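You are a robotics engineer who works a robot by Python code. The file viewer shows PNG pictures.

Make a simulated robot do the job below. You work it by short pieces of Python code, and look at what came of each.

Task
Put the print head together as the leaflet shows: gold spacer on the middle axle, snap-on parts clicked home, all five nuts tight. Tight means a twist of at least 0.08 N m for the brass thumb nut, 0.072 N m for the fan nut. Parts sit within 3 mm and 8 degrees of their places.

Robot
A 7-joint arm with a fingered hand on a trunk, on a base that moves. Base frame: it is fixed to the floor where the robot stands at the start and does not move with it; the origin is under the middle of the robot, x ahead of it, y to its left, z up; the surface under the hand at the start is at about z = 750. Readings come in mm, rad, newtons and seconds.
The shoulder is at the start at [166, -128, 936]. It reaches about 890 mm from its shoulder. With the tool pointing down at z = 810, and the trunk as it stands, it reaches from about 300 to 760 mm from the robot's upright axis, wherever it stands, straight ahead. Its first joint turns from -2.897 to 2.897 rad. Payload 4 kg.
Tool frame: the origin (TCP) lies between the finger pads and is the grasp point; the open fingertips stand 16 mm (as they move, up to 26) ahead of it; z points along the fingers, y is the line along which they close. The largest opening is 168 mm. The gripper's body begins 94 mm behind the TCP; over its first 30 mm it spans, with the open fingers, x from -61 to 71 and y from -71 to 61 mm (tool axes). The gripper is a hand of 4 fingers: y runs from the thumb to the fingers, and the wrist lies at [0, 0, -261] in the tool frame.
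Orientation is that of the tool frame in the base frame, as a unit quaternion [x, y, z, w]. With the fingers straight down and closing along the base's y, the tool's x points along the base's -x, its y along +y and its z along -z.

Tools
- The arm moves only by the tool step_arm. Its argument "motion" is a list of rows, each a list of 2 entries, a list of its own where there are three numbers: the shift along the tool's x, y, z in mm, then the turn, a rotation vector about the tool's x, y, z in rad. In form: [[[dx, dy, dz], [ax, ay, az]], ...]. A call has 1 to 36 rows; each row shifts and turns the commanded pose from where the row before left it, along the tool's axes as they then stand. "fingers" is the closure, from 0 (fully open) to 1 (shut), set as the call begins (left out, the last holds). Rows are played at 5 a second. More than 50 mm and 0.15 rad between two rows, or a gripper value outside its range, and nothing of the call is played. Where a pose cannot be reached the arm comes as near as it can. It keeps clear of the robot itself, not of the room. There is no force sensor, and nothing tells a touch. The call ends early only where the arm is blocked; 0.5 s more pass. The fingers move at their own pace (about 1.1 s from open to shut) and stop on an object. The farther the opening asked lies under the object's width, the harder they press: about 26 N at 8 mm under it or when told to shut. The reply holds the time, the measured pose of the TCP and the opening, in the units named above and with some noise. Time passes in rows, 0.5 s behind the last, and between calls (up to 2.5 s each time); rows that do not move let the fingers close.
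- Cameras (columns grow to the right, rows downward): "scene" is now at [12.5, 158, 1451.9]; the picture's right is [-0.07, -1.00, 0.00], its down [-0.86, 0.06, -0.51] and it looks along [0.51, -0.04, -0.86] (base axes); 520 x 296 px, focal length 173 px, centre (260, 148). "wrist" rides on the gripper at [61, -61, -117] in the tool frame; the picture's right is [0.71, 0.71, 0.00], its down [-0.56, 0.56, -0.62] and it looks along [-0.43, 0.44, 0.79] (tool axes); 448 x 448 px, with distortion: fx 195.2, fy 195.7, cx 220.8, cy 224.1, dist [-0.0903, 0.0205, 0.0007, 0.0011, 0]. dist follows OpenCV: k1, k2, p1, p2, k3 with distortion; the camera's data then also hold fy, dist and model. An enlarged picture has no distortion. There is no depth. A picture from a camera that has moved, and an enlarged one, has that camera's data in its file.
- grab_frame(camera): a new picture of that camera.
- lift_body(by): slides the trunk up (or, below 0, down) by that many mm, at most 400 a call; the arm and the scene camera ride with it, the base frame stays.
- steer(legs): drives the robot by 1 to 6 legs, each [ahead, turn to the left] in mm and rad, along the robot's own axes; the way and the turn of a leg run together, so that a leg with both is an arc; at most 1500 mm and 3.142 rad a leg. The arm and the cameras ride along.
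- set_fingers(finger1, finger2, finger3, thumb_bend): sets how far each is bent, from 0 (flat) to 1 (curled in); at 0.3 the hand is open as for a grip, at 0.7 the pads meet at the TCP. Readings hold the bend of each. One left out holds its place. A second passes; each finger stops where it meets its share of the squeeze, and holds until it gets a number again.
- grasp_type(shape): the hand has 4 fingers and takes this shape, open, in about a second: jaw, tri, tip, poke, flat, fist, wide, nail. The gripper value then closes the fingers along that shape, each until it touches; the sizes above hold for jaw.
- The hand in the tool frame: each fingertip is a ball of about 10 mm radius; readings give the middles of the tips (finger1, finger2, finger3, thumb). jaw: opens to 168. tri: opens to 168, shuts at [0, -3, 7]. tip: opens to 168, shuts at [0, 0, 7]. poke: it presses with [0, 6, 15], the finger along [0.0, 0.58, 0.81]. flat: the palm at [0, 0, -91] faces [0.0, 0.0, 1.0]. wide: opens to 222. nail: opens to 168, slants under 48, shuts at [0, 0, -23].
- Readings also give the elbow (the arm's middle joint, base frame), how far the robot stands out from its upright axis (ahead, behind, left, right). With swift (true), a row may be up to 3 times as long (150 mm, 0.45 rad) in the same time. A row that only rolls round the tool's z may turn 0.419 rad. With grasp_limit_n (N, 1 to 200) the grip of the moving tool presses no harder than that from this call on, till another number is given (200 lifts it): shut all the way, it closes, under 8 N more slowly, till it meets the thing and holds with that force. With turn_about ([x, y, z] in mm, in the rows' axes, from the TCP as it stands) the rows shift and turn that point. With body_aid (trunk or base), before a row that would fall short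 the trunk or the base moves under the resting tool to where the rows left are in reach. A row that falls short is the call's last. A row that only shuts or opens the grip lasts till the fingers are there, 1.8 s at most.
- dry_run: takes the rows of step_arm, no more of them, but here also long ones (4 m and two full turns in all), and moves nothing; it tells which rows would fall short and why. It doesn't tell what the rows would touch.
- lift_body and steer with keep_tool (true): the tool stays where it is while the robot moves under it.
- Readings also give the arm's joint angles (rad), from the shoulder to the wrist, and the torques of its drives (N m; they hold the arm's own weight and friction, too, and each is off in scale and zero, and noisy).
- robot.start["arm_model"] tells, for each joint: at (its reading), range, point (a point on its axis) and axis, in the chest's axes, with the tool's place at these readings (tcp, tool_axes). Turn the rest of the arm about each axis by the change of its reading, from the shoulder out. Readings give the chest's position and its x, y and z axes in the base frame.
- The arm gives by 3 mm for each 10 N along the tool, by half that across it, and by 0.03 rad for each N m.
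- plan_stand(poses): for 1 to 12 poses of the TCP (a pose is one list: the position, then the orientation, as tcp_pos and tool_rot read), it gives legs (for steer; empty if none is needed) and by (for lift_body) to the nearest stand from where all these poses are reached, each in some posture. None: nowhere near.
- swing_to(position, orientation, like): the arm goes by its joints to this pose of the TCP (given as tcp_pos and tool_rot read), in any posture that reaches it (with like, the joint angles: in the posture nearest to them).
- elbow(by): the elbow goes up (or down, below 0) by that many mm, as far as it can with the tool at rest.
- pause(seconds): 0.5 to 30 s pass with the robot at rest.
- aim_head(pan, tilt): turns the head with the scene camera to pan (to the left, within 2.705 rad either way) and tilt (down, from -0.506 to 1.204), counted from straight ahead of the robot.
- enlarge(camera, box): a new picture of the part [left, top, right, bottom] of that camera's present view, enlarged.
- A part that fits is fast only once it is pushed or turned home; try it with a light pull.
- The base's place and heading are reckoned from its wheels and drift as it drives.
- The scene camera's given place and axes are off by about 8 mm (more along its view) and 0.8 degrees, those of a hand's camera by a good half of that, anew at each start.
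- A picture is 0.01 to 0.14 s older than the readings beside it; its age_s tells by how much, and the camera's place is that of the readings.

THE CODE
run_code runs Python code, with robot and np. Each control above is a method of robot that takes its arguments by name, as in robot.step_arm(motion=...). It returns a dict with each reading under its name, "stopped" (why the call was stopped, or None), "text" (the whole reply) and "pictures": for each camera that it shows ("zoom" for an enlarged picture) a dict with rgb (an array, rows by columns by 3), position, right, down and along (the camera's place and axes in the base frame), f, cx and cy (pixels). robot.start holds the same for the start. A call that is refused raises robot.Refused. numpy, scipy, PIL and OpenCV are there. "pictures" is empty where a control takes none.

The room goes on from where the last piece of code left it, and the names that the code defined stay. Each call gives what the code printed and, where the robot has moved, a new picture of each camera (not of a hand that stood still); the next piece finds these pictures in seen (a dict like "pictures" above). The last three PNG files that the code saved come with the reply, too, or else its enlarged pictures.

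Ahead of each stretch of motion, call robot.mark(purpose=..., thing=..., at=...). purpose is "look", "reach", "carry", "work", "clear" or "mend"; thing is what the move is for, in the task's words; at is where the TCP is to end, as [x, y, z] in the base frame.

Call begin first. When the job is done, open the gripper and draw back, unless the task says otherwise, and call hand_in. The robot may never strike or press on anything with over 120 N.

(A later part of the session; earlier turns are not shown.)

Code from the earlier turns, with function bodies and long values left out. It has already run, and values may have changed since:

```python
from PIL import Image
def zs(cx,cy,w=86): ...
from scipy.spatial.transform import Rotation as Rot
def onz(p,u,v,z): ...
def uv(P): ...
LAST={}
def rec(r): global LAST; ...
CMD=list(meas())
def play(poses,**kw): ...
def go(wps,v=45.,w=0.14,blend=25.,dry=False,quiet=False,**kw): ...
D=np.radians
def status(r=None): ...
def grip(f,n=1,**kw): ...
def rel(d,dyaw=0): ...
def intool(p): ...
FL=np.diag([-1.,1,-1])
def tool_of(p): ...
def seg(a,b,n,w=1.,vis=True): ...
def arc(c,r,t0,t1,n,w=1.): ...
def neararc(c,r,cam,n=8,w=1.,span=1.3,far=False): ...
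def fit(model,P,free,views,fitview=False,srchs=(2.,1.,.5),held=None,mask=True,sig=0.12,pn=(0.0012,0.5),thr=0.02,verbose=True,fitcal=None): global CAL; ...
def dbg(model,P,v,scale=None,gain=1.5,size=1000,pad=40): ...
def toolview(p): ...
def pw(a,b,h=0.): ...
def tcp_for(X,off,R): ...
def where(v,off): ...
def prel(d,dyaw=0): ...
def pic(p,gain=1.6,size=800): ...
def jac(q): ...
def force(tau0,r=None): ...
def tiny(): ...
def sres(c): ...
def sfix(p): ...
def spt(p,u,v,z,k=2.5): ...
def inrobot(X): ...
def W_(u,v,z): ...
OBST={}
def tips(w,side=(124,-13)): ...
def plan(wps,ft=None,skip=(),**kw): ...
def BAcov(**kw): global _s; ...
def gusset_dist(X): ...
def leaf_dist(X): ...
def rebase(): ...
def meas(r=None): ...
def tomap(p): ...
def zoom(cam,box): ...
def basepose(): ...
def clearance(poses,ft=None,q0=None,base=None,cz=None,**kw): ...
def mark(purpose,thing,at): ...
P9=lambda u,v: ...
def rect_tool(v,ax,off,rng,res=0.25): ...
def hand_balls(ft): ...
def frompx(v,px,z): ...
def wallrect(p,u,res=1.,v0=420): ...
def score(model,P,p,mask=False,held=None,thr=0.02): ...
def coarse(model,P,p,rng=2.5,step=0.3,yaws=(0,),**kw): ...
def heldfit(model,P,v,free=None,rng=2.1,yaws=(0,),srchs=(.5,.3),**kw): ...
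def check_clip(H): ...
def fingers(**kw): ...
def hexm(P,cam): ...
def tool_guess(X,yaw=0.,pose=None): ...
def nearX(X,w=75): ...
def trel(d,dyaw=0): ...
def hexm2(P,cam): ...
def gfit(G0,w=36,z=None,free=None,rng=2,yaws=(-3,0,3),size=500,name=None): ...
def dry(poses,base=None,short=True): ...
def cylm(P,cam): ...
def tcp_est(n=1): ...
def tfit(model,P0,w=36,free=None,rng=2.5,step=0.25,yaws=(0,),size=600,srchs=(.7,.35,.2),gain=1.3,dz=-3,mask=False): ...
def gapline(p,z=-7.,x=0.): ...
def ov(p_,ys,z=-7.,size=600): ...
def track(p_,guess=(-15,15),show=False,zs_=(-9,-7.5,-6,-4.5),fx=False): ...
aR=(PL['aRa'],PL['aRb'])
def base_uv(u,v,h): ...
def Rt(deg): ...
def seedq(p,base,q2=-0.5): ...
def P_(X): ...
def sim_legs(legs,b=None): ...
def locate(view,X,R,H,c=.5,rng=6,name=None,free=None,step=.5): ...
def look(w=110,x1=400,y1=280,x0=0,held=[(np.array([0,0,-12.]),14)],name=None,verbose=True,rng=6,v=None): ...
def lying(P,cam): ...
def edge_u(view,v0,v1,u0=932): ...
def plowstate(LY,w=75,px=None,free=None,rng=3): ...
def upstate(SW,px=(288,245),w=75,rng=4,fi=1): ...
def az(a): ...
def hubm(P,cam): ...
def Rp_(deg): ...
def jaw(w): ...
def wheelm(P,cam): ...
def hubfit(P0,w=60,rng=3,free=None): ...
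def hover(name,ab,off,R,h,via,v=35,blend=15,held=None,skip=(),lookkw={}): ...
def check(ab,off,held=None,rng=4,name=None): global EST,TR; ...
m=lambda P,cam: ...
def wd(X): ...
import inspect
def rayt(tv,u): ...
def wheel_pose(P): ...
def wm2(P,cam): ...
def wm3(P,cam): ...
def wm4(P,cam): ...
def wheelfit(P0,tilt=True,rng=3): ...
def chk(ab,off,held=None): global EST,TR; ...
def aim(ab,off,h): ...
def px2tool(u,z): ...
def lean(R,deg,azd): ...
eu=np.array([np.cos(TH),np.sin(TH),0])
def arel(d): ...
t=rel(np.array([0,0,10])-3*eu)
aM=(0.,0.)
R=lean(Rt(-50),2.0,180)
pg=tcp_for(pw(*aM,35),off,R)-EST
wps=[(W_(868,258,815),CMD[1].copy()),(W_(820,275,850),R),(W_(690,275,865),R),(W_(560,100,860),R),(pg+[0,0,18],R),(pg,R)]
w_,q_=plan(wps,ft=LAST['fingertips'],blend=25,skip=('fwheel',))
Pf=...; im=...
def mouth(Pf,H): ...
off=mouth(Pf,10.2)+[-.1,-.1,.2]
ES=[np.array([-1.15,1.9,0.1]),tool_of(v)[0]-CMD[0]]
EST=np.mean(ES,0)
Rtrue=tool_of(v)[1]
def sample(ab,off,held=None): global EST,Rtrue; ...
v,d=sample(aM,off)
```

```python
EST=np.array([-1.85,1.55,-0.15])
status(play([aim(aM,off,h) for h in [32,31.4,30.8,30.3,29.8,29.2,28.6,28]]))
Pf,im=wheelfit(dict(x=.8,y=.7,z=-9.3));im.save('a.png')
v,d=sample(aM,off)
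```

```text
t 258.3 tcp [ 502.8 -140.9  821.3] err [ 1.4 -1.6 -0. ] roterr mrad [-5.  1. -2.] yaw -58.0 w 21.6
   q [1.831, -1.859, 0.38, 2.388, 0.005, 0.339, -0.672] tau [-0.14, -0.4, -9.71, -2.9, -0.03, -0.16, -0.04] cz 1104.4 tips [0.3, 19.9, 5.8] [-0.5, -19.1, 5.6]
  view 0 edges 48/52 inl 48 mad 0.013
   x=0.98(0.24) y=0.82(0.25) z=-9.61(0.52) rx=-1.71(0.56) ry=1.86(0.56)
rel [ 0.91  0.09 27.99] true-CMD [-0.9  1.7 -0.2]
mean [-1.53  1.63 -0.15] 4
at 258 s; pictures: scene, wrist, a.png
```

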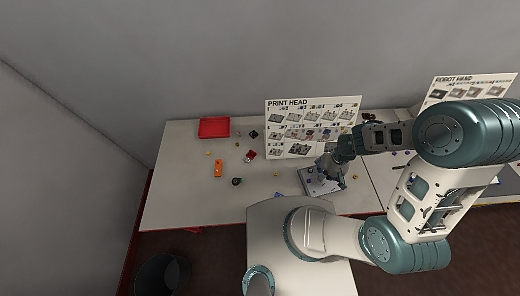

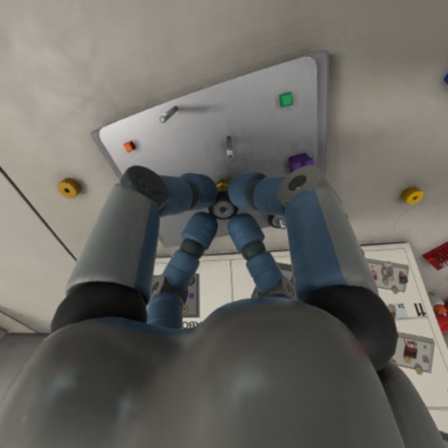

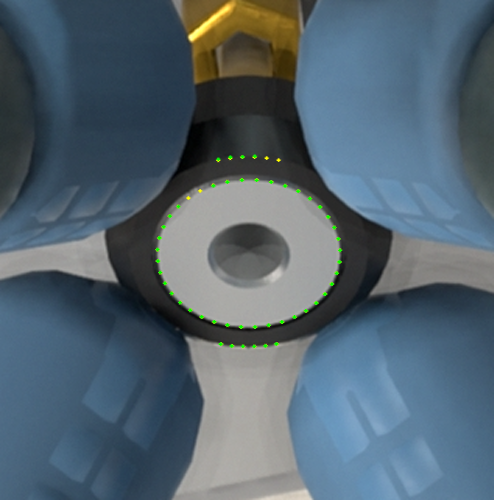

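```python
t=aim(aM,off,9.3)
plan([t],ft=LAST['fingertips'],skip=('aM',))
mark('carry','wheel',t[0]);go([t],v=3)
Pf,im=wheelfit(dict(x=.8,y=.7,z=-9.));im.save('a.png')
v,d=sample(aM,off)
print(where(v,[Pf['x'],Pf['y'],Pf['z']]))
```

```text
clear {'ik': (-0.0, 3), 'arm-leaf': (221.3, 3), 'hand-leaf': (106.6, 3), 'wall': (380.7, 0), 'table': (33.5, 3), 'plate': (9.6, 3)} q [ 1.83 -1.85  0.45  2.38  0.    0.28 -0.67]
t 260.2 tcp [ 501.9 -140.3  802.6] err [ 0.9 -0.9 -0. ] roterr mrad [-5.  1. -2.] yaw -58.0 w 21.6
   q [1.822, -1.85, 0.45, 2.388, 0.005, 0.269, -0.67] tau [0.28, -0.75, -10.41, -1.8, 0.01, -0.08, -0.05] cz 1104.4 tips [0.3, 19.9, 5.8] [-0.5, -19.1, 5.6]
  view 0 edges 49/52 inl 41 mad 0.056
   x=0.26(0.29) y=-0.10(0.31) z=-7.92(0.64) rx=0.95(0.71) ry=2.66(0.68)
rel [0.06 0.06 9.17] true-CMD [-1.5  1.7 -0.3]
mean [-1.52  1.64 -0.17] 5
[-0.73   0.089 20.536]
at 260 s; pictures: scene, wrist, a.png
```

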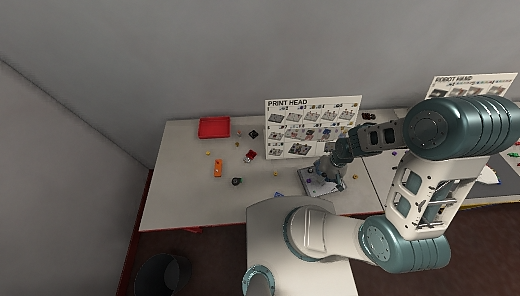

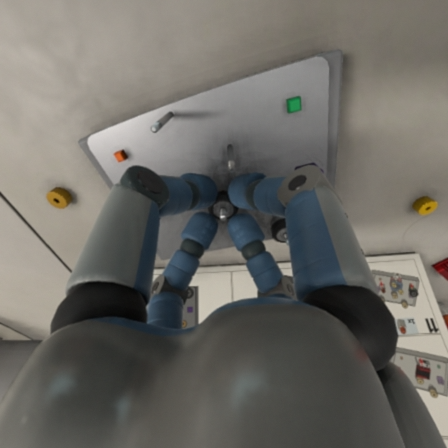

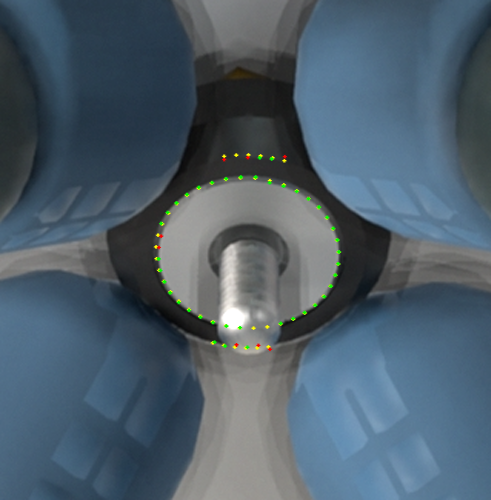

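```python
print(OBST['wheel3'],OBST['cracked'],uv(np.array([750,-466,0])))
for yw in (-45,-135):
    R=Rt(yw)
    wps=[rel([0,0,50]),(W_(620,-290,865),R),(W_(720,-335,870),R),(W_(850,-325,865),R),(W_(866,-250,825),R),(W_(865,-235,795),R),(W_(867,-234.5,768),R)]
    print(yw);w_,q_=plan(wps,ft=jaw(38),skip=('aM',))
p=zs(345,125,86);pic(p,1.5,700).save('a.png')
```

```text
(np.float64(826.29759), np.float64(-352.34215), 12, 761) (750, -466, 12, 761) [ 807.341 -357.651    0.   ]
-45
clear {'ik': (-0.0, 56), 'arm-leaf': (6.2, 56), 'hand-leaf': (3.5, 50), 'wall': (27.1, 56), 'table': (-1.5, 56), 'wheel3': (4.4, 56)} q [ 0.99 -0.63  1.29  0.81 -0.    1.04 -1.14]
-135
clear {'ik': (-0.0, 66), 'arm-leaf': (6.4, 66), 'hand-leaf': (-17.6, 47), 'wall': (27.1, 66), 'table': (-1.5, 66), 'wheel3': (4.4, 66)} q [ 0.98 -0.63  1.29  0.82 -0.    1.04  0.43]
at 260 s; pictures: a.png
```

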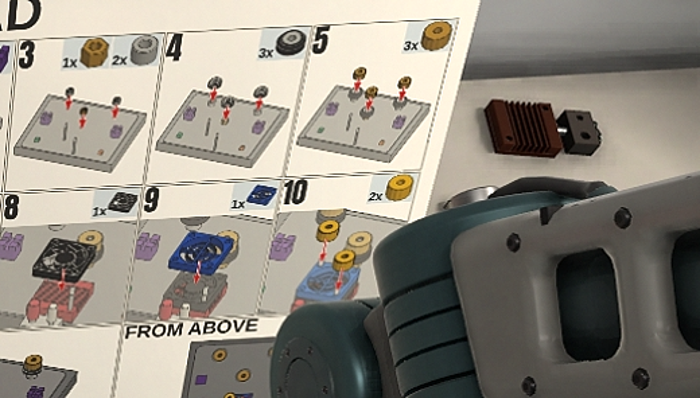

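```python
for yw,ln in ((-45,0),(-25,0),(-10,0),(-25,3)):
    R=lean(Rt(yw),ln,-30)
    wps=[rel([0,0,50]),(W_(620,-290,865),R),(W_(720,-335,865),R),(W_(855,-330,835),R),(W_(868,-270,805),R),(W_(867,-235,785),R),(W_(867,-234.5,768),R)]
    print(yw,ln);w_,q_=plan(wps,ft=jaw(38),skip=('aM',),blend=20)
```

```text
-45 0
clear {'ik': (-0.0, 55), 'arm-leaf': (6.1, 55), 'hand-leaf': (17.4, 51), 'wall': (26.6, 51), 'table': (-1.5, 55), 'wheel3': (4.4, 55)} q [ 0.99 -0.64  1.29  0.81 -0.    1.04 -1.14]
-25 0
clear {'ik': (-0.0, 55), 'arm-leaf': (6.1, 55), 'hand-leaf': (23.6, 30), 'wall': (15.1, 51), 'table': (-1.5, 55), 'wheel3': (4.4, 55)} q [ 0.99 -0.64  1.29  0.81 -0.    1.04 -1.49]
-10 0
clear {'ik': (-0.0, 55), 'arm-leaf': (6.0, 55), 'hand-leaf': (25.3, 31), 'wall': (10.5, 51), 'table': (-1.5, 55), 'wheel3': (4.4, 55)} q [ 0.99 -0.64  1.29  0.81 -0.    1.04 -1.75]
-25 3
clear {'ik': (-0.0, 55), 'arm-leaf': (7.1, 55), 'hand-leaf': (24.1, 30), 'wall': (13.1, 51), 'table': (-3.0, 55), 'wheel3': (4.0, 55)} q [ 0.91 -0.53  1.34  0.72 -0.02  1.14 -1.5 ]
(p, base, q2=-0.5)
at 260 s; pictures: none, as the robot has not moved
```

```python
R=Rt(-45)
mark('clear','wheel',CMD[0]+[0,0,35]);grip(1-38/168,1)
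wps=[rel([0,0,50]),(W_(620,-290,865),R),(W_(720,-335,865),R),(W_(855,-330,835),R),(W_(866,-275,812),R),(W_(862,-238,797),R)]
w_,q_=plan(wps,ft=jaw(38),skip=('aM',),blend=20)
mark('reach','wheel',wps[-1][0]);go(wps,v=45,blend=20)
print(LAST['elbow'])
plan([(W_(867,-234.5,768),R)],ft=jaw(38));
```

```text
t 261.2 tcp [ 501.7 -140.3  802.5] err [ 0.7 -0.9 -0.1] roterr mrad [-5.  1. -2.] yaw -58.0 w 37.1
   q [1.822, -1.852, 0.45, 2.388, 0.005, 0.269, -0.67] tau [0.17, -0.58, -10.03, -2.13, -0.02, -0.09, -0.04] cz 1104.4 tips [0.0, 28.9, 6.4] [0.0, -28.2, 6.8]
clear {'ik': (-0.0, 54), 'arm-leaf': (24.9, 54), 'hand-leaf': (8.5, 53), 'wall': (29.4, 50), 'table': (27.5, 54)} q [ 1.02 -0.67  1.21  0.85 -0.    1.08 -1.14]
t 264.9 tcp [ 818.5 -354.9  796.5] err [-2.3  0.2 -0.5] roterr mrad [-6.  1.  2.] yaw -52.8 w 37.4
   q [1.037, -0.689, 1.21, 0.867, 0.012, 1.061, -1.143] tau [-0.38, -0.21, -19.18, -5.56, -0.1, 0.04, -0.01] cz 1106.9 tips [0.0, 28.9, 6.4] [0.0, -28.2, 6.8]
[581.5, -225.3, 1166.7]
clear {'ik': (-0.0, 4), 'arm-leaf': (6.5, 4), 'hand-leaf': (11.2, 0), 'wall': (27.1, 4), 'table': (-1.5, 4), 'wheel3': (4.1, 3)} q [ 0.99 -0.64  1.29  0.81 -0.    1.04 -1.14]
at 265 s; pictures: scene, wrist
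```

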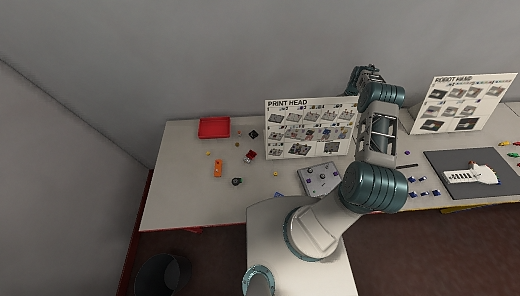

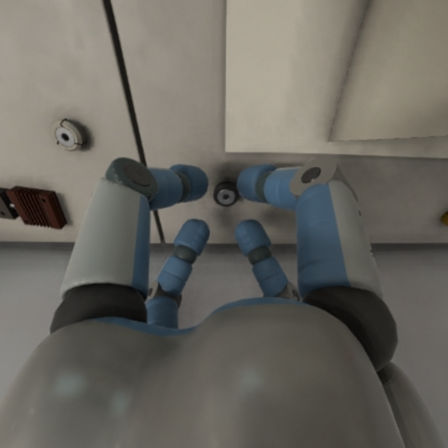

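```python
zt=-(tcp_est()[2]-767.3)-8.9
X=onz(intool(robot.start['pictures']['wrist']),226,196,zt);print(X)
Pf,im=hubfit(dict(x=X[0],y=X[1],z=X[2],yaw=0),w=60);im.save('a.png')
p,R_=meas();Xc=CMD[0]+CMD[1]@FL@np.array([Pf['x'],Pf['y'],Pf['z']]);print(Xc,uv(Xc))
pic(zs(372,100,86),1.5,700).save('b.png')
q=np.array(LAST['joint angles'])
for q2 in (-0.69,-0.5,-0.3):
    print(q2);clearance([(W_(867,-234.5,768),Rt(-45))],jaw(38),q0=np.r_[q[0]-(q2-q[1])*.75,q2,q[2:]])
```

```text
[  2.01    5.761 -38.585]
  view 0 edges 37/40 inl 37 mad 0.030
   x=2.84(0.18) y=6.72(0.20) z=-38.45(0.44)
[ 827.833 -353.324  758.547] [ 868.821 -235.278  758.547]
-0.69
clear {'ik': (-0.0, 0), 'arm-leaf': (6.5, 0), 'hand-leaf': (27.3, 0), 'wall': (27.1, 0), 'table': (-1.5, 0), 'wheel3': (4.4, 0)} q [ 0.99 -0.64  1.29  0.81 -0.    1.04 -1.14]
-0.5
clear {'ik': (-0.0, 0), 'arm-leaf': (10.0, 0), 'hand-leaf': (27.3, 0), 'wall': (27.1, 0), 'table': (-1.5, 0), 'wheel3': (4.4, 0)} q [ 0.91 -0.53  1.25  0.9  -0.    0.99 -1.16]
-0.3
clear {'ik': (-0.0, 0), 'arm-leaf': (12.1, 0), 'hand-leaf': (27.3, 0), 'wall': (27.1, 0), 'table': (-1.5, 0), 'wheel3': (4.4, 0)} q [ 0.78 -0.37  1.2   1.   -0.    0.94 -1.19]
at 265 s; pictures: a.png, b.png
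```

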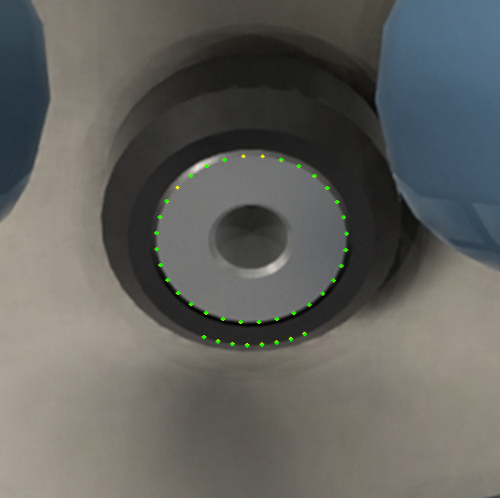

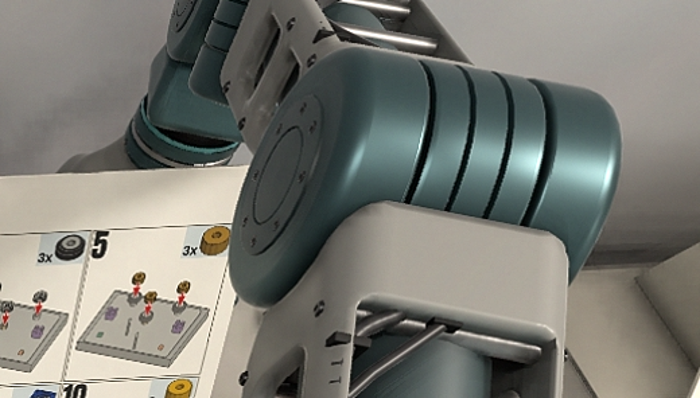

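```python
pg=Xc+[0,0,9.0]
mark('reach','wheel',pg)
r=rec(robot.elbow(by=28));status(r);print(r['elbow'])
wps=[(pg+[0,0,16],CMD[1].copy()),(pg+[0,0,0.5],CMD[1].copy())]
w_,q_=plan(wps,ft=jaw(38),blend=6)
go(wps,v=9,blend=6)
Pf,im=hubfit(dict(x=0,y=0,z=-9.2,yaw=0),w=60,rng=3);im.save('a.png');print(LAST['fingertips'])
```

```text
t 265.9 tcp [ 820.1 -356.8  798.4] err [-0.7 -1.7  1.4] roterr mrad [-4. -0.  2.] yaw -52.8 w 37.4
   q [0.836, -0.433, 1.115, 1.047, 0.007, 0.976, -1.194] tau [0.32, -0.98, -18.59, -5.42, 0.04, 0.03, -0.07] cz 1105.7 tips [0.0, 28.9, 6.4] [0.0, -28.2, 6.8]
[599.6, -222.7, 1188.7]
clear {'ik': (-0.0, 4), 'arm-leaf': (12.9, 4), 'hand-leaf': (12.0, 0), 'wall': (25.3, 2), 'table': (-1.5, 4), 'wheel3': (2.8, 4)} q [ 0.8  -0.4   1.21  0.97 -0.    0.96 -1.19]
t 267.6 tcp [ 828.  -353.7  768.2] err [ 0.2 -0.4  0.2] roterr mrad [-6.  1.  2.] yaw -52.8 w 37.4
   q [0.801, -0.4, 1.208, 0.981, 0.007, 0.951, -1.194] tau [0.19, -0.75, -18.91, -4.6, 0.05, -0.12, -0.01] cz 1105.8 tips [0.0, 28.9, 6.4] [0.0, -28.2, 6.8]
  view 0 edges 35/40 inl 35 mad 0.025
   x=-0.46(0.18) y=-0.90(0.19) z=-8.84(0.37)
[[27.5, 0.3, 6.3], [0.0, 28.9, 6.4], [-29.2, -1.0, 7.6], [0.0, -28.2, 6.8]]
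at 268 s; pictures: scene, wrist, a.png
```

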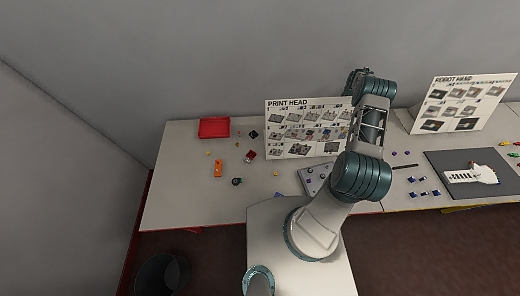

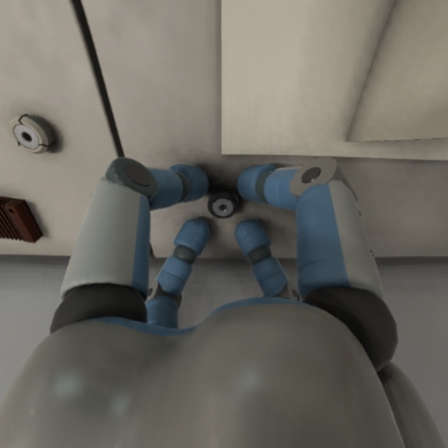

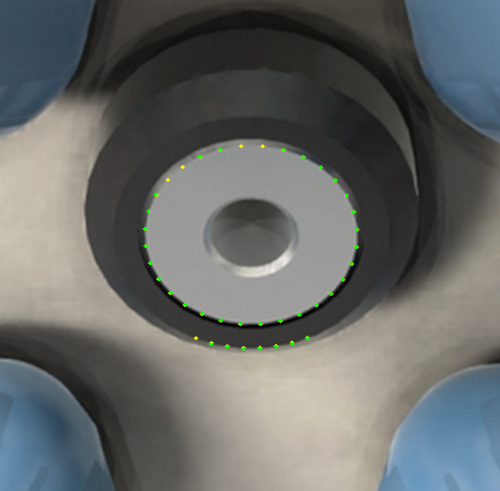

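```python
grip(1.0,5,grasp_limit_n=3);print(LAST['fingertips'])
t=rel(np.array([0,0,10]));mark('carry','wheel',t[0]);go([t],v=4);print(LAST['fingertips'])
for k in range(2): Pf,im=wheelfit(dict(x=0,y=0,z=-8.8))
im.save('a.png')
```

```text
t 269.4 tcp [ 827.9 -353.6  768.5] err [ 0.1 -0.3  0.5] roterr mrad [-6.  1.  2.] yaw -52.8 w 16.5
   q [0.803, -0.4, 1.208, 0.981, 0.009, 0.951, -1.194] tau [0.01, -0.57, -18.04, -5.16, -0.13, -0.11, -0.05] cz 1105.8 tips [0.1, 21.8, 7.5] [-0.1, -15.3, 7.3]
[[20.7, 0.3, 6.7], [0.1, 21.8, 7.5], [-16.3, 0.6, 6.6], [-0.1, -15.3, 7.3]]
t 270.7 tcp [ 826.5 -355.3  777.9] err [-1.3 -2.  -0.1] roterr mrad [-6.  1.  2.] yaw -52.8 w 16.5
   q [0.805, -0.403, 1.183, 0.993, 0.009, 0.962, -1.194] tau [0.18, -0.57, -18.75, -5.26, -0.05, 0.02, -0.04] cz 1105.8 tips [0.1, 21.8, 7.5] [-0.1, -15.3, 7.3]
[[20.7, 0.3, 6.7], [0.1, 21.8, 7.5], [-16.3, 0.6, 6.6], [-0.1, -15.3, 7.3]]
  view 0 edges 49/52 inl 49 mad 0.016
   x=-0.37(0.23) y=3.21(0.25) z=-9.49(0.52) rx=0.14(0.59) ry=-0.10(0.61)
  view 0 edges 49/52 inl 49 mad 0.014
   x=-0.38(0.23) y=3.20(0.25) z=-9.47(0.52) rx=0.14(0.59) ry=-0.09(0.60)
at 271 s; pictures: scene, wrist, a.png
```

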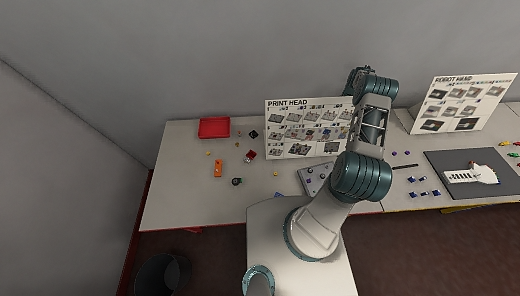

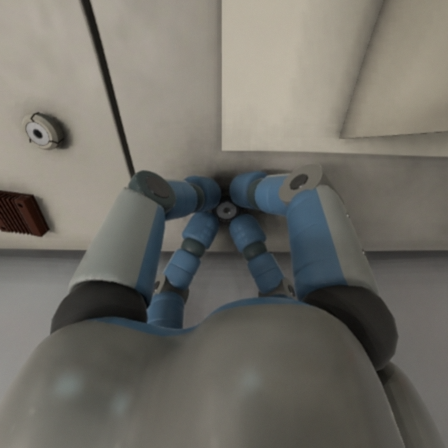

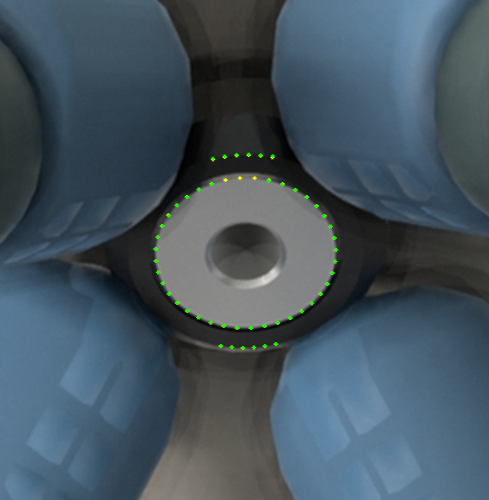

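```python
off=mouth(Pf,10.2)+[-.15,-.15,.3];R=Rt(-45)
EST=np.array([-1.4,1.7,0])
pg=tcp_for(pw(*aR,34.5),off,R)-EST
wps=[(W_(869,-240,798),R),(W_(868,-275,812),R),(W_(855,-330,835),R),(W_(720,-335,855),R),(W_(625,-270,855),R),(pg+[0,0,16],R),(pg,R)]
OBST.pop('wheel3',None)
w_,q_=plan(wps,ft=LAST['fingertips'],blend=20)
assert w_['hand-leaf'][0]>7 and w_['arm-leaf'][0]>7
mark('carry','wheel',pg);go(wps,v=32,blend=20)
for k in range(2): Pf,im=wheelfit(dict(x=-.38,y=3.2,z=-9.4))
im.save('a.png')
v,d=check(aR,off)
```

```text
clear {'ik': (-0.0, 47), 'arm-leaf': (22.2, 0), 'hand-leaf': (14.7, 2), 'wall': (26.8, 1), 'table': (13.2, 0), 'aR': (9.8, 47)} q [ 1.21 -1.04  0.26  2.57 -0.    0.31 -0.95]
t 275.0 tcp [ 543.2 -183.2  828.6] err [0.9 1.4 0.8] roterr mrad [-6.  1.  2.] yaw -52.8 w 16.4
   q [1.312, -1.187, 0.311, 2.498, 0.005, 0.333, -0.911] tau [0.49, -0.01, -8.67, -2.72, -0.12, -0.03, -0.07] cz 1108.4 tips [0.1, 21.8, 7.5] [-0.1, -15.3, 7.3]
  view 0 edges 51/52 inl 47 mad 0.044
   x=-0.46(0.28) y=2.75(0.32) z=-8.88(0.63) rx=1.06(0.65) ry=1.01(0.68)
  view 0 edges 51/52 inl 48 mad 0.047
   x=-0.46(0.28) y=2.77(0.32) z=-8.86(0.64) rx=0.76(0.68) ry=1.15(0.67)
  view 0 edges 138/194 inl 125 mad 0.042 d [ 1.2 -1.1  2.6] [ 1.45 -1.86 -0.03] sd [0.17 0.16 0.14]
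  tool in plate [ 39.06 -46.15  53.95] tilt mrad [-2.3 -4.4] yaw -56.23 true-read [-1.   1.3 -0.7] true-CMD [-0.1  2.7  0.1]
part rel target [ 1.3   0.83 34.56]
at 275 s; pictures: scene, wrist, a.png
```

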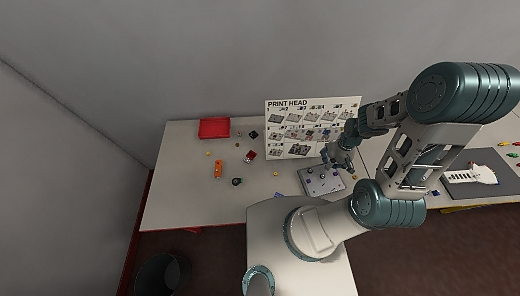

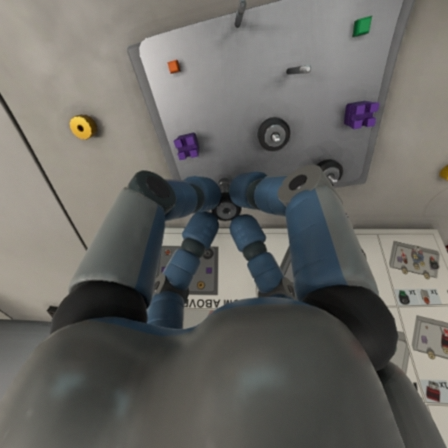

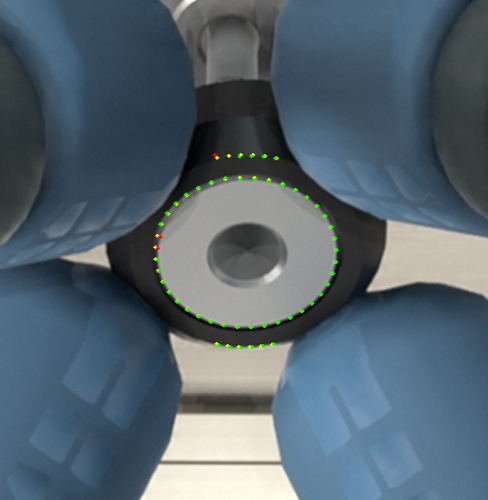

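```python
s_=tool_of(v)[0]-CMD[0];ES=[(s_+np.array([-1.4,1.7,0]))/2,s_];EST=np.mean(ES,0);Rtrue=tool_of(v)[1]
go([aim(aR,off,32.4)],v=1.5)
v,d=sample(aR,off)
pic(v,1,100).save('a.png')
```

```text
t 276.2 tcp [ 542.8 -184.7  824.9] err [ 1.4  0.6 -0.7] roterr mrad [-6.  1.  2.] yaw -52.8 w 16.4
   q [1.415, -1.307, 0.351, 2.44, 0.005, 0.351, -0.895] tau [0.14, -0.17, -9.46, -2.75, -0.12, 0.02, -0.01] cz 1108.9 tips [0.1, 21.8, 7.5] [-0.1, -15.3, 7.3]
rel [-0.71  0.37 31.98] true-CMD [-1.2  2.8 -0.4]
mean [-0.67  2.56 -0.08] 3
at 276 s; pictures: scene, wrist, a.png
```

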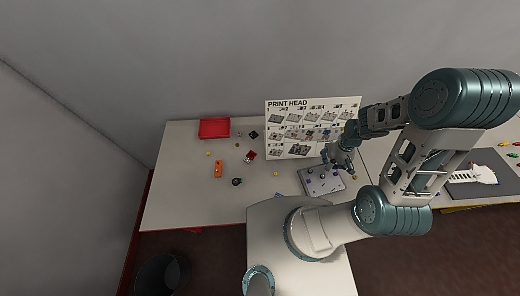

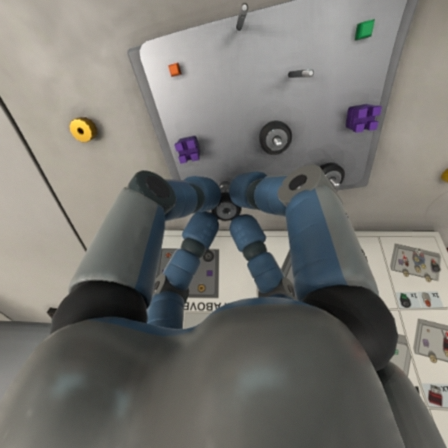

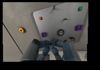

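```python
EST=np.array([-0.8,2.6,-0.15])
status(play([aim(aR,off,h) for h in [32,31.4,30.8,30.3,29.8,29.2,28.6,28]]))
Pf,im=wheelfit(dict(x=-.4,y=3,z=-9.3));im.save('a.png')
v,d=sample(aR,off)
```

```text
t 277.9 tcp [ 541.5 -184.9  822.1] err [-0.3  0.5  0.7] roterr mrad [-6.  1.  2.] yaw -52.8 w 16.5
   q [1.499, -1.4, 0.393, 2.379, 0.005, 0.368, -0.887] tau [0.05, -0.37, -9.69, -2.47, 0.21, -0.05, -0.02] cz 1108.9 tips [0.1, 21.8, 7.5] [-0.1, -15.3, 7.3]
  view 0 edges 51/52 inl 50 mad 0.027
   x=0.06(0.24) y=3.58(0.26) z=-9.90(0.52) rx=-0.03(0.60) ry=-0.60(0.61)
rel [-0.44 -0.28 28.69] true-CMD [-1.2  2.3  0.5]
mean [-0.81  2.49  0.07] 4
at 278 s; pictures: scene, wrist, a.png
```

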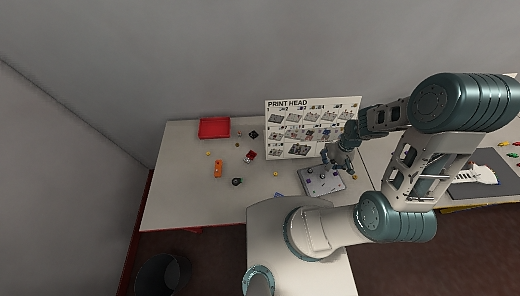

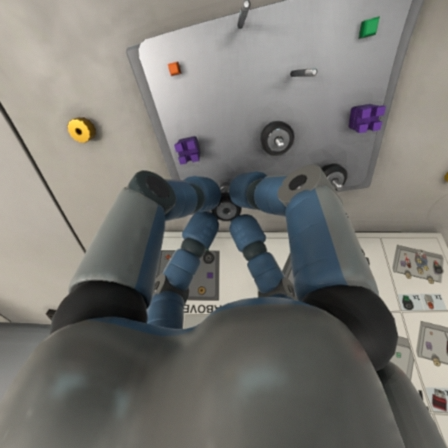

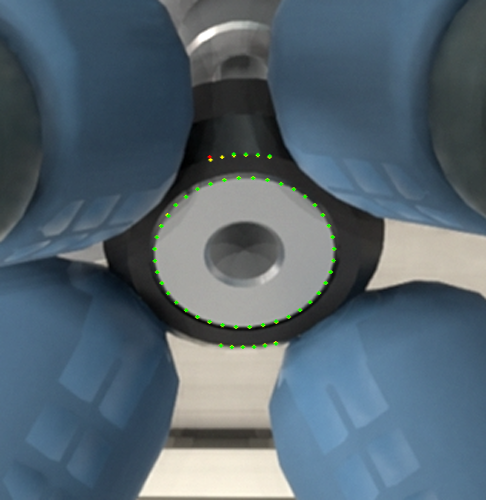

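```python
t=aim(aR,off,25.5);go([t],v=1.5)
Pf,im=wheelfit(dict(x=-.2,y=3.3,z=-9.4))
assert Pf['z']<-7.6 and abs(Pf['rx'])<.08 and abs(Pf['ry'])<.08
t=aim(aR,off,9.2)
mark('carry','wheel',t[0]);go([t],v=3.5)
Pf,im=wheelfit(dict(x=-.2,y=3.3,z=-9.4));im.save('a.png')
v,d=sample(aR,off)
print(where(v,[Pf['x'],Pf['y'],Pf['z']]))
```

```text
t 278.9 tcp [ 541.7 -185.9  818.6] err [-0.1 -0.6 -0.1] roterr mrad [-6.  1.  2.] yaw -52.8 w 16.5
   q [1.497, -1.398, 0.407, 2.379, 0.005, 0.354, -0.885] tau [0.02, -0.01, -9.71, -2.47, 0.09, -0.04, -0.07] cz 1108.9 tips [0.1, 21.8, 7.5] [-0.1, -15.3, 7.3]
  view 0 edges 52/52 inl 52 mad 0.023
   x=0.13(0.23) y=3.62(0.26) z=-10.07(0.52) rx=-0.16(0.60) ry=-0.84(0.61)
t 280.6 tcp [ 541.  -185.8  801.8] err [-0.8 -0.5 -0.6] roterr mrad [-7. -1.  2.] yaw -52.8 w 16.5
   q [1.492, -1.391, 0.468, 2.375, 0.005, 0.297, -0.887] tau [0.59, -0.8, -10.24, -1.15, 0.14, 0.17, -0.05] cz 1108.9 tips [0.1, 21.8, 7.5] [-0.1, -15.3, 7.3]
  view 0 edges 43/52 inl 36 mad 0.024
   x=0.05(0.25) y=3.53(0.28) z=-9.57(0.55) rx=1.55(0.72) ry=-1.34(0.74)
rel [-0.72 -0.27  9.38] true-CMD [-1.5  2.2  0.3]
mean [-0.96  2.43  0.11] 5
[ 39.968 -45.374  19.193]
at 281 s; pictures: scene, wrist, a.png
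```

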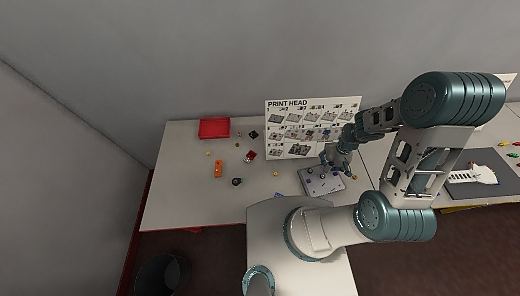

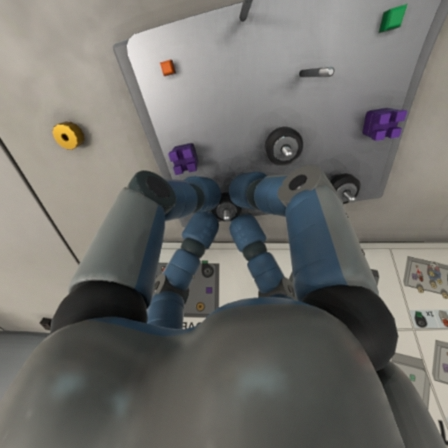

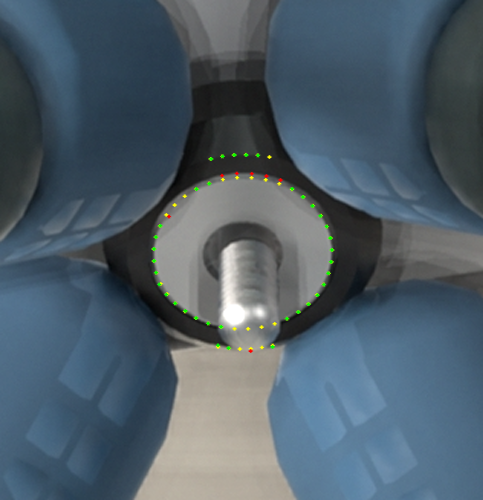

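```python
R=Rt(-45)
mark('clear','wheel',CMD[0]+[0,0,30]);grip(1-38/168,1)
print(OBST['brass2'])
pg=np.array([476+1.0,-307-2.,788.])
wps=[rel([0,0,34]),(np.r_[CMD[0][:2]*.4+pg[:2]*.6,835],R),(pg+[0,0,14],R),(pg,R)]
w_,q_=plan(wps,ft=jaw(38),skip=('aR',),blend=15)
print(dry([wps[-1]]))
mark('reach','brass thumb nut',pg);go(wps,v=35,blend=15)
v=nearX([0,0,-28],74);pic(v,1.3,600).save('a.png')
```

```text
t 282.8 tcp [ 541.8 -186.7  803. ] err [ 0.  -1.4  0.6] roterr mrad [-4. -0.  2.] yaw -52.8 w 37.8
   q [1.492, -1.389, 0.469, 2.374, 0.005, 0.297, -0.89] tau [0.63, -0.39, -9.96, -1.55, 0.26, 0.24, -0.05] cz 1108.9 tips [0.3, 28.6, 6.3] [-0.1, -28.3, 5.7]
(476, -307, 11, 762)
clear {'ik': (-0.0, 17), 'arm-leaf': (175.3, 0), 'hand-leaf': (62.4, 0), 'wall': (331.9, 0), 'table': (18.5, 17), 'cR': (0.3, 0)} q [ 1.71 -1.15  0.59  2.22 -0.    0.33 -1.34]
every row is in reach
t 284.7 tcp [ 477.2 -309.7  785.6] err [ 0.2 -0.7 -2.4] roterr mrad [-4.  2.  2.] yaw -52.9 w 37.9
   q [1.712, -1.155, 0.593, 2.22, 0.003, 0.328, -1.344] tau [-0.33, -0.34, -11.78, -2.64, 0.12, -0.08, -0.07] cz 1108.9 tips [0.3, 28.6, 6.3] [0.5, -28.8, 6.8]
at 285 s; pictures: scene, wrist, a.png
```

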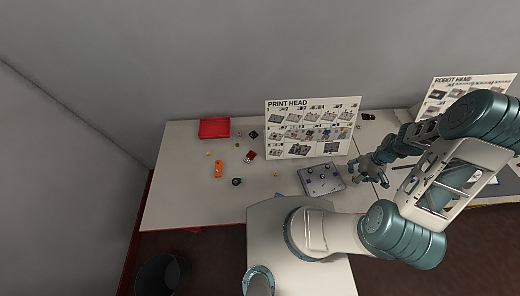

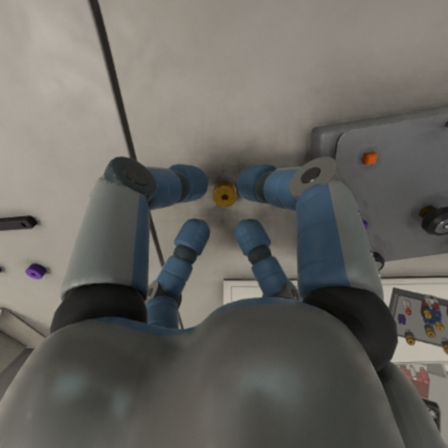

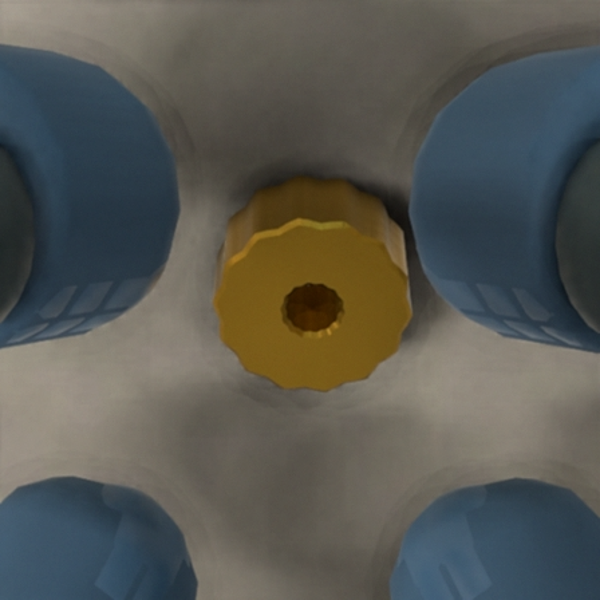

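```python
v=nearX([1,4,-28],44);tv=toolview(v)
from scipy.ndimage import map_coordinates as MC
def tortho(tv,c,half=14,n=700):
    g=np.linspace(-half,half,n);Xg,Yg=np.meshgrid(c[0]+g,c[1]-g);P=np.stack([Xg,Yg,np.full_like(Xg,c[2])],-1)-tv['position']
    z=P@tv['along'];u=tv['cx']+tv['f']*(P@tv['right'])/z;w=tv['cy']+tv['f']*(P@tv['down'])/z
    return np.stack([MC(tv['rgb'][...,k].astype(float),[w-.0,u-.0],order=1) for k in range(3)],-1)
zt=-(tcp_est()[2]-767.3)-19.1+12;print(tcp_est(),zt)
tv0=toolview(nearX([0,0,-28],74));d=rayt(tv0,np.array([314,308])*448/600);X=tv0['position']+d*((zt-tv0['position'][2])/d[2]);print(X)
o=tortho(tv,X);im=Image.fromarray(np.clip(o*1.8,0,255).astype(np.uint8))
from PIL import ImageDraw
dr=ImageDraw.Draw(im)
for r_ in (2.5,3.5,10,11): dr.ellipse([350-r_*25,350-r_*25,350+r_*25,350+r_*25],outline=(0,255,0))
im.save('a.png');pic(v,1.8,700).save('b.png')
```

```text
[ 476.883 -309.557  785.761] -25.561354125680147
[ -1.657   0.439 -25.561]
at 285 s; pictures: a.png, b.png
```

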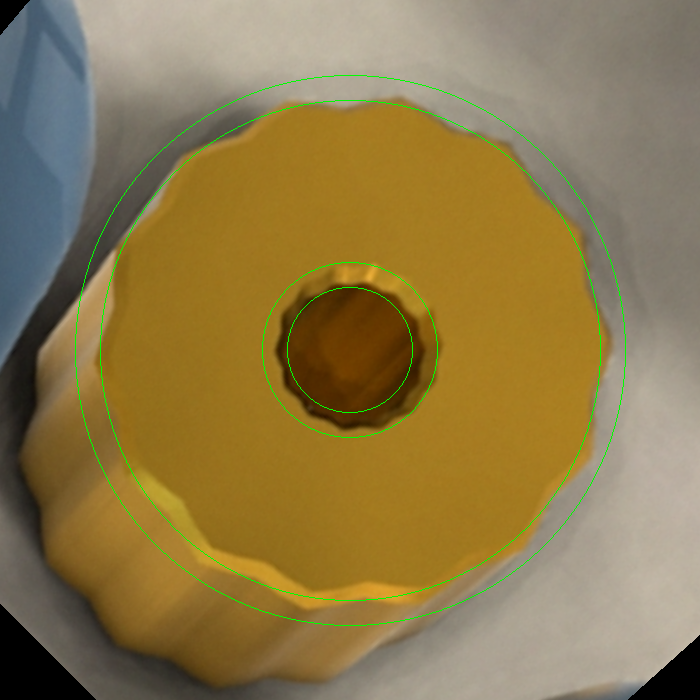

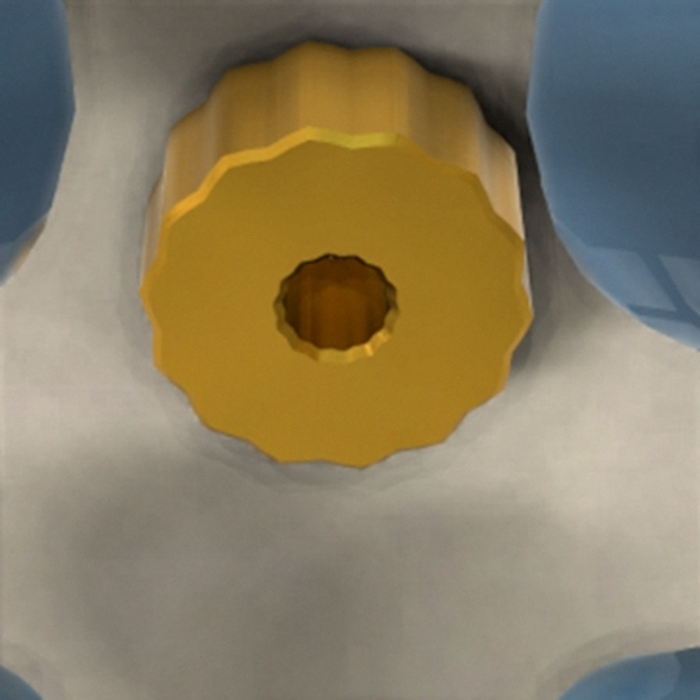

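```python
a=arc((0,0,0),5,0,1,3);print(type(a),a)
print(seg((0,0,0),(1,0,0),2))
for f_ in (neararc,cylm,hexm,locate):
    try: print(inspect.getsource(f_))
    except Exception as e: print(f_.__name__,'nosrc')
```

```text
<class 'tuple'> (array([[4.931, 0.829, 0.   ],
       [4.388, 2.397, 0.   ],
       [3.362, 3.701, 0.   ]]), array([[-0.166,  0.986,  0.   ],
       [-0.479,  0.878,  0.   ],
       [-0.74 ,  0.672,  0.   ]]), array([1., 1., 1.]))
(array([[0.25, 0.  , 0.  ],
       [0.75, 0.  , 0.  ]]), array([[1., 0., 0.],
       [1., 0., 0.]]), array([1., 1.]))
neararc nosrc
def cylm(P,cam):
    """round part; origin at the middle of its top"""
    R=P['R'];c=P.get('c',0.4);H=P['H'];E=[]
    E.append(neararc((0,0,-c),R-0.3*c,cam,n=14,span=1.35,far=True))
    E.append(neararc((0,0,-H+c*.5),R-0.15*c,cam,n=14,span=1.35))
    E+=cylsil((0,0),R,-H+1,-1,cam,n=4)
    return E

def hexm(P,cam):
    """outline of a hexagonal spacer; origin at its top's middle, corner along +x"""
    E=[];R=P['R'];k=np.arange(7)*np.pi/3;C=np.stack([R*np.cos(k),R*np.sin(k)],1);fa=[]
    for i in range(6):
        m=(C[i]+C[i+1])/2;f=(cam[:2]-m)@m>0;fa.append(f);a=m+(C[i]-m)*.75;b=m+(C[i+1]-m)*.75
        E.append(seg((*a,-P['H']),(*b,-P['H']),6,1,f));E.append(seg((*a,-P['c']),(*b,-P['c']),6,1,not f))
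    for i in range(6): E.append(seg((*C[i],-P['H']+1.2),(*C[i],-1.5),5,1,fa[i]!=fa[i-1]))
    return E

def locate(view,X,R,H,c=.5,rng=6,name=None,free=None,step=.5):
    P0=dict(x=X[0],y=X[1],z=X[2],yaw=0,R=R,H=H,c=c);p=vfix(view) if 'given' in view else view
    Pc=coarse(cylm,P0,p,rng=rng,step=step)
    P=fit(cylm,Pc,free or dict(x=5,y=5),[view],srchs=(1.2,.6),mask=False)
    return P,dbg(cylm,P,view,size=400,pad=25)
at 285 s; pictures: none, as the robot has not moved
```

```python
def flute(R,A,z,cam,lo,hi,N=14,per=3,w=1.):
    """fluted ring; only the points whose angle from the camera's direction lies in [lo,hi] count"""
    th=(np.arange(N)[:,None]+np.linspace(.22,.78,per)[None]).ravel()*2*np.pi/N
    r=lambda t:R-A*np.abs(np.sin(N*t/2))
    f=lambda t:np.stack([r(t)*np.cos(t),r(t)*np.sin(t),np.full_like(t,z)],1)
    T=f(th+1e-3)-f(th-1e-3);T/=np.linalg.norm(T,axis=1)[:,None]
    a=np.abs((th-np.arctan2(cam[1],cam[0])+np.pi)%(2*np.pi)-np.pi)
    return f(th),T,w*((a>=D(lo))&(a<=D(hi)))
def nutm(P,cam):
    R,A,c,Rh=P['R'],P['A'],P['c'],P['Rh'];N=P.get('N',14)
    return [flute(R,A,-c,cam,95,180,N),flute(R-c,A,0,cam,0,55,N),flute(Rh,A*.3,-c,cam,105,180,N,per=2),flute(Rh+c,A*.3,0,cam,0,70,N,per=2)]
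NUT=dict(R=10.6,A=.45,c=.45,Rh=2.8,rx=0,ry=0)
P0=dict(NUT,x=X[0]+.2,y=X[1],z=X[2],yaw=D(1))
P1=fit(nutm,P0,dict(x=1,y=1,yaw=.2,R=1,A=.3,c=.2,Rh=.5),[tv],srchs=(.45,.3,.2),mask=False)
dbg(nutm,P1,tv,size=800,gain=1.7,pad=60).save('a.png')
```

```text
view 0 edges 52/55 inl 52 mad 0.012
   x=-1.33(0.03) y=0.53(0.03) yaw=2.18(0.46) R=10.62(0.11) A=0.74(0.13) c=0.47(0.04) Rh=2.94(0.04)
at 285 s; pictures: a.png
```

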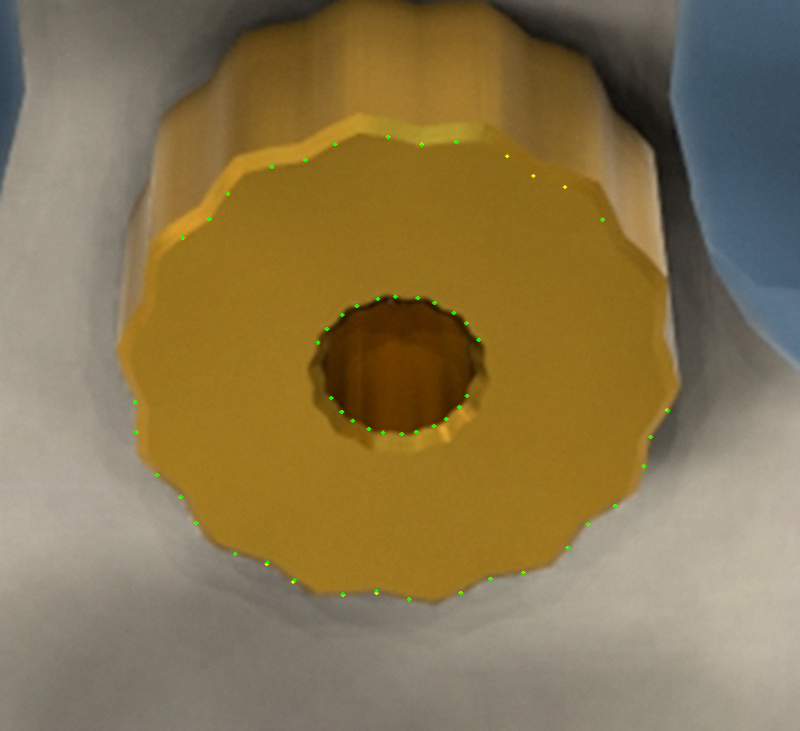

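```python
def nutb(P,cam):
    # origin on the bottom face
    R,A,c,Rh,H=P['R'],P['A'],P['c'],P['Rh'],P['H'];N=P.get('N',14)
    return [flute(R,A,H-c,cam,95,180,N),flute(R-c,A,H,cam,0,55,N),flute(Rh,A*.3,H-c,cam,105,180,N,per=2),flute(Rh+c,A*.3,H,cam,0,70,N,per=2),flute(R,A,c,cam,0,60,N)]
tv=toolview(nearX([-1,1,-31],50))
P0=dict(P1,z=zt-12,H=10,x=P1['x']+.8,y=P1['y']+.85,R=10.77)
P2=fit(nutb,P0,dict(x=1,y=1,yaw=.2,R=1,A=.3,c=.2,Rh=.5,H=2),[tv],srchs=(.45,.3,.2),mask=False)
dbg(nutb,P2,tv,size=700,gain=1.7,pad=60).save('a.png')
```

```text
view 0 edges 66/69 inl 66 mad 0.014
   x=-0.89(0.04) y=1.06(0.05) yaw=1.95(0.36) R=10.76(0.10) A=0.78(0.11) c=0.47(0.04) Rh=2.98(0.04) H=10.88(0.12)
at 285 s; pictures: a.png
```

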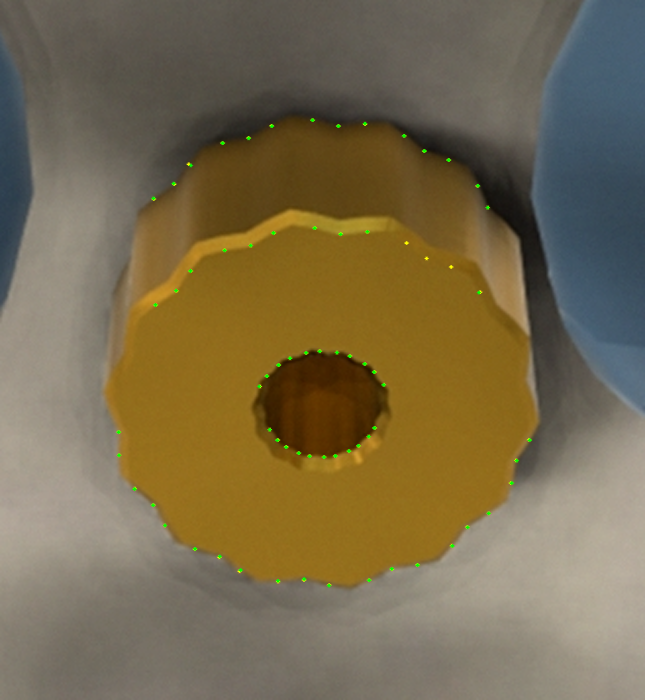

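```python
t=trel([-.9,.8,768.3-CMD[0][2]]);mark('reach','brass thumb nut',t[0]);go([t],v=7)
def nutfit(P0,free=None,w=56,rng=2.5,model=None,yaws=np.arange(-12,13,4.),size=500):
    model=model or nutb
    vv=nearX([P0['x'],P0['y'],P0['z']+P0['H']*.7],w);tv=toolview(vv)
    Pc=coarse(model,P0,tv,rng=rng,step=.3,yaws=yaws) if rng else P0
    Pf=fit(model,Pc,free or dict(x=2,y=2,z=1.5,yaw=.2),[tv],srchs=(.45,.3,.2),mask=False)
    return Pf,dbg(model,Pf,tv,size=size,gain=1.6,pad=60)
Pn,im=nutfit(dict(P2,x=0,y=0,z=-19.0));im.save('a.png');print(tcp_est(),LAST['fingertips'])
```

```text
t 286.0 tcp [ 476.6 -309.4  768. ] err [-0.5 -1.6 -0.3] roterr mrad [-6.  1.  2.] yaw -52.9 w 37.9
   q [1.705, -1.148, 0.653, 2.21, 0.003, 0.276, -1.342] tau [0.01, -0.81, -12.33, -1.82, 0.07, -0.04, 0.0] cz 1108.9 tips [0.3, 28.6, 6.3] [0.5, -28.8, 6.8]
  view 0 edges 68/69 inl 67 mad 0.027
   x=-0.79(0.11) y=0.68(0.12) z=-20.49(0.25) yaw=2.12(0.38)
[ 476.768 -309.186  768.531] [[28.1, -0.2, 5.6], [0.3, 28.6, 6.3], [-28.2, 0.1, 6.9], [0.5, -28.8, 6.8]]
at 286 s; pictures: scene, wrist, a.png
```

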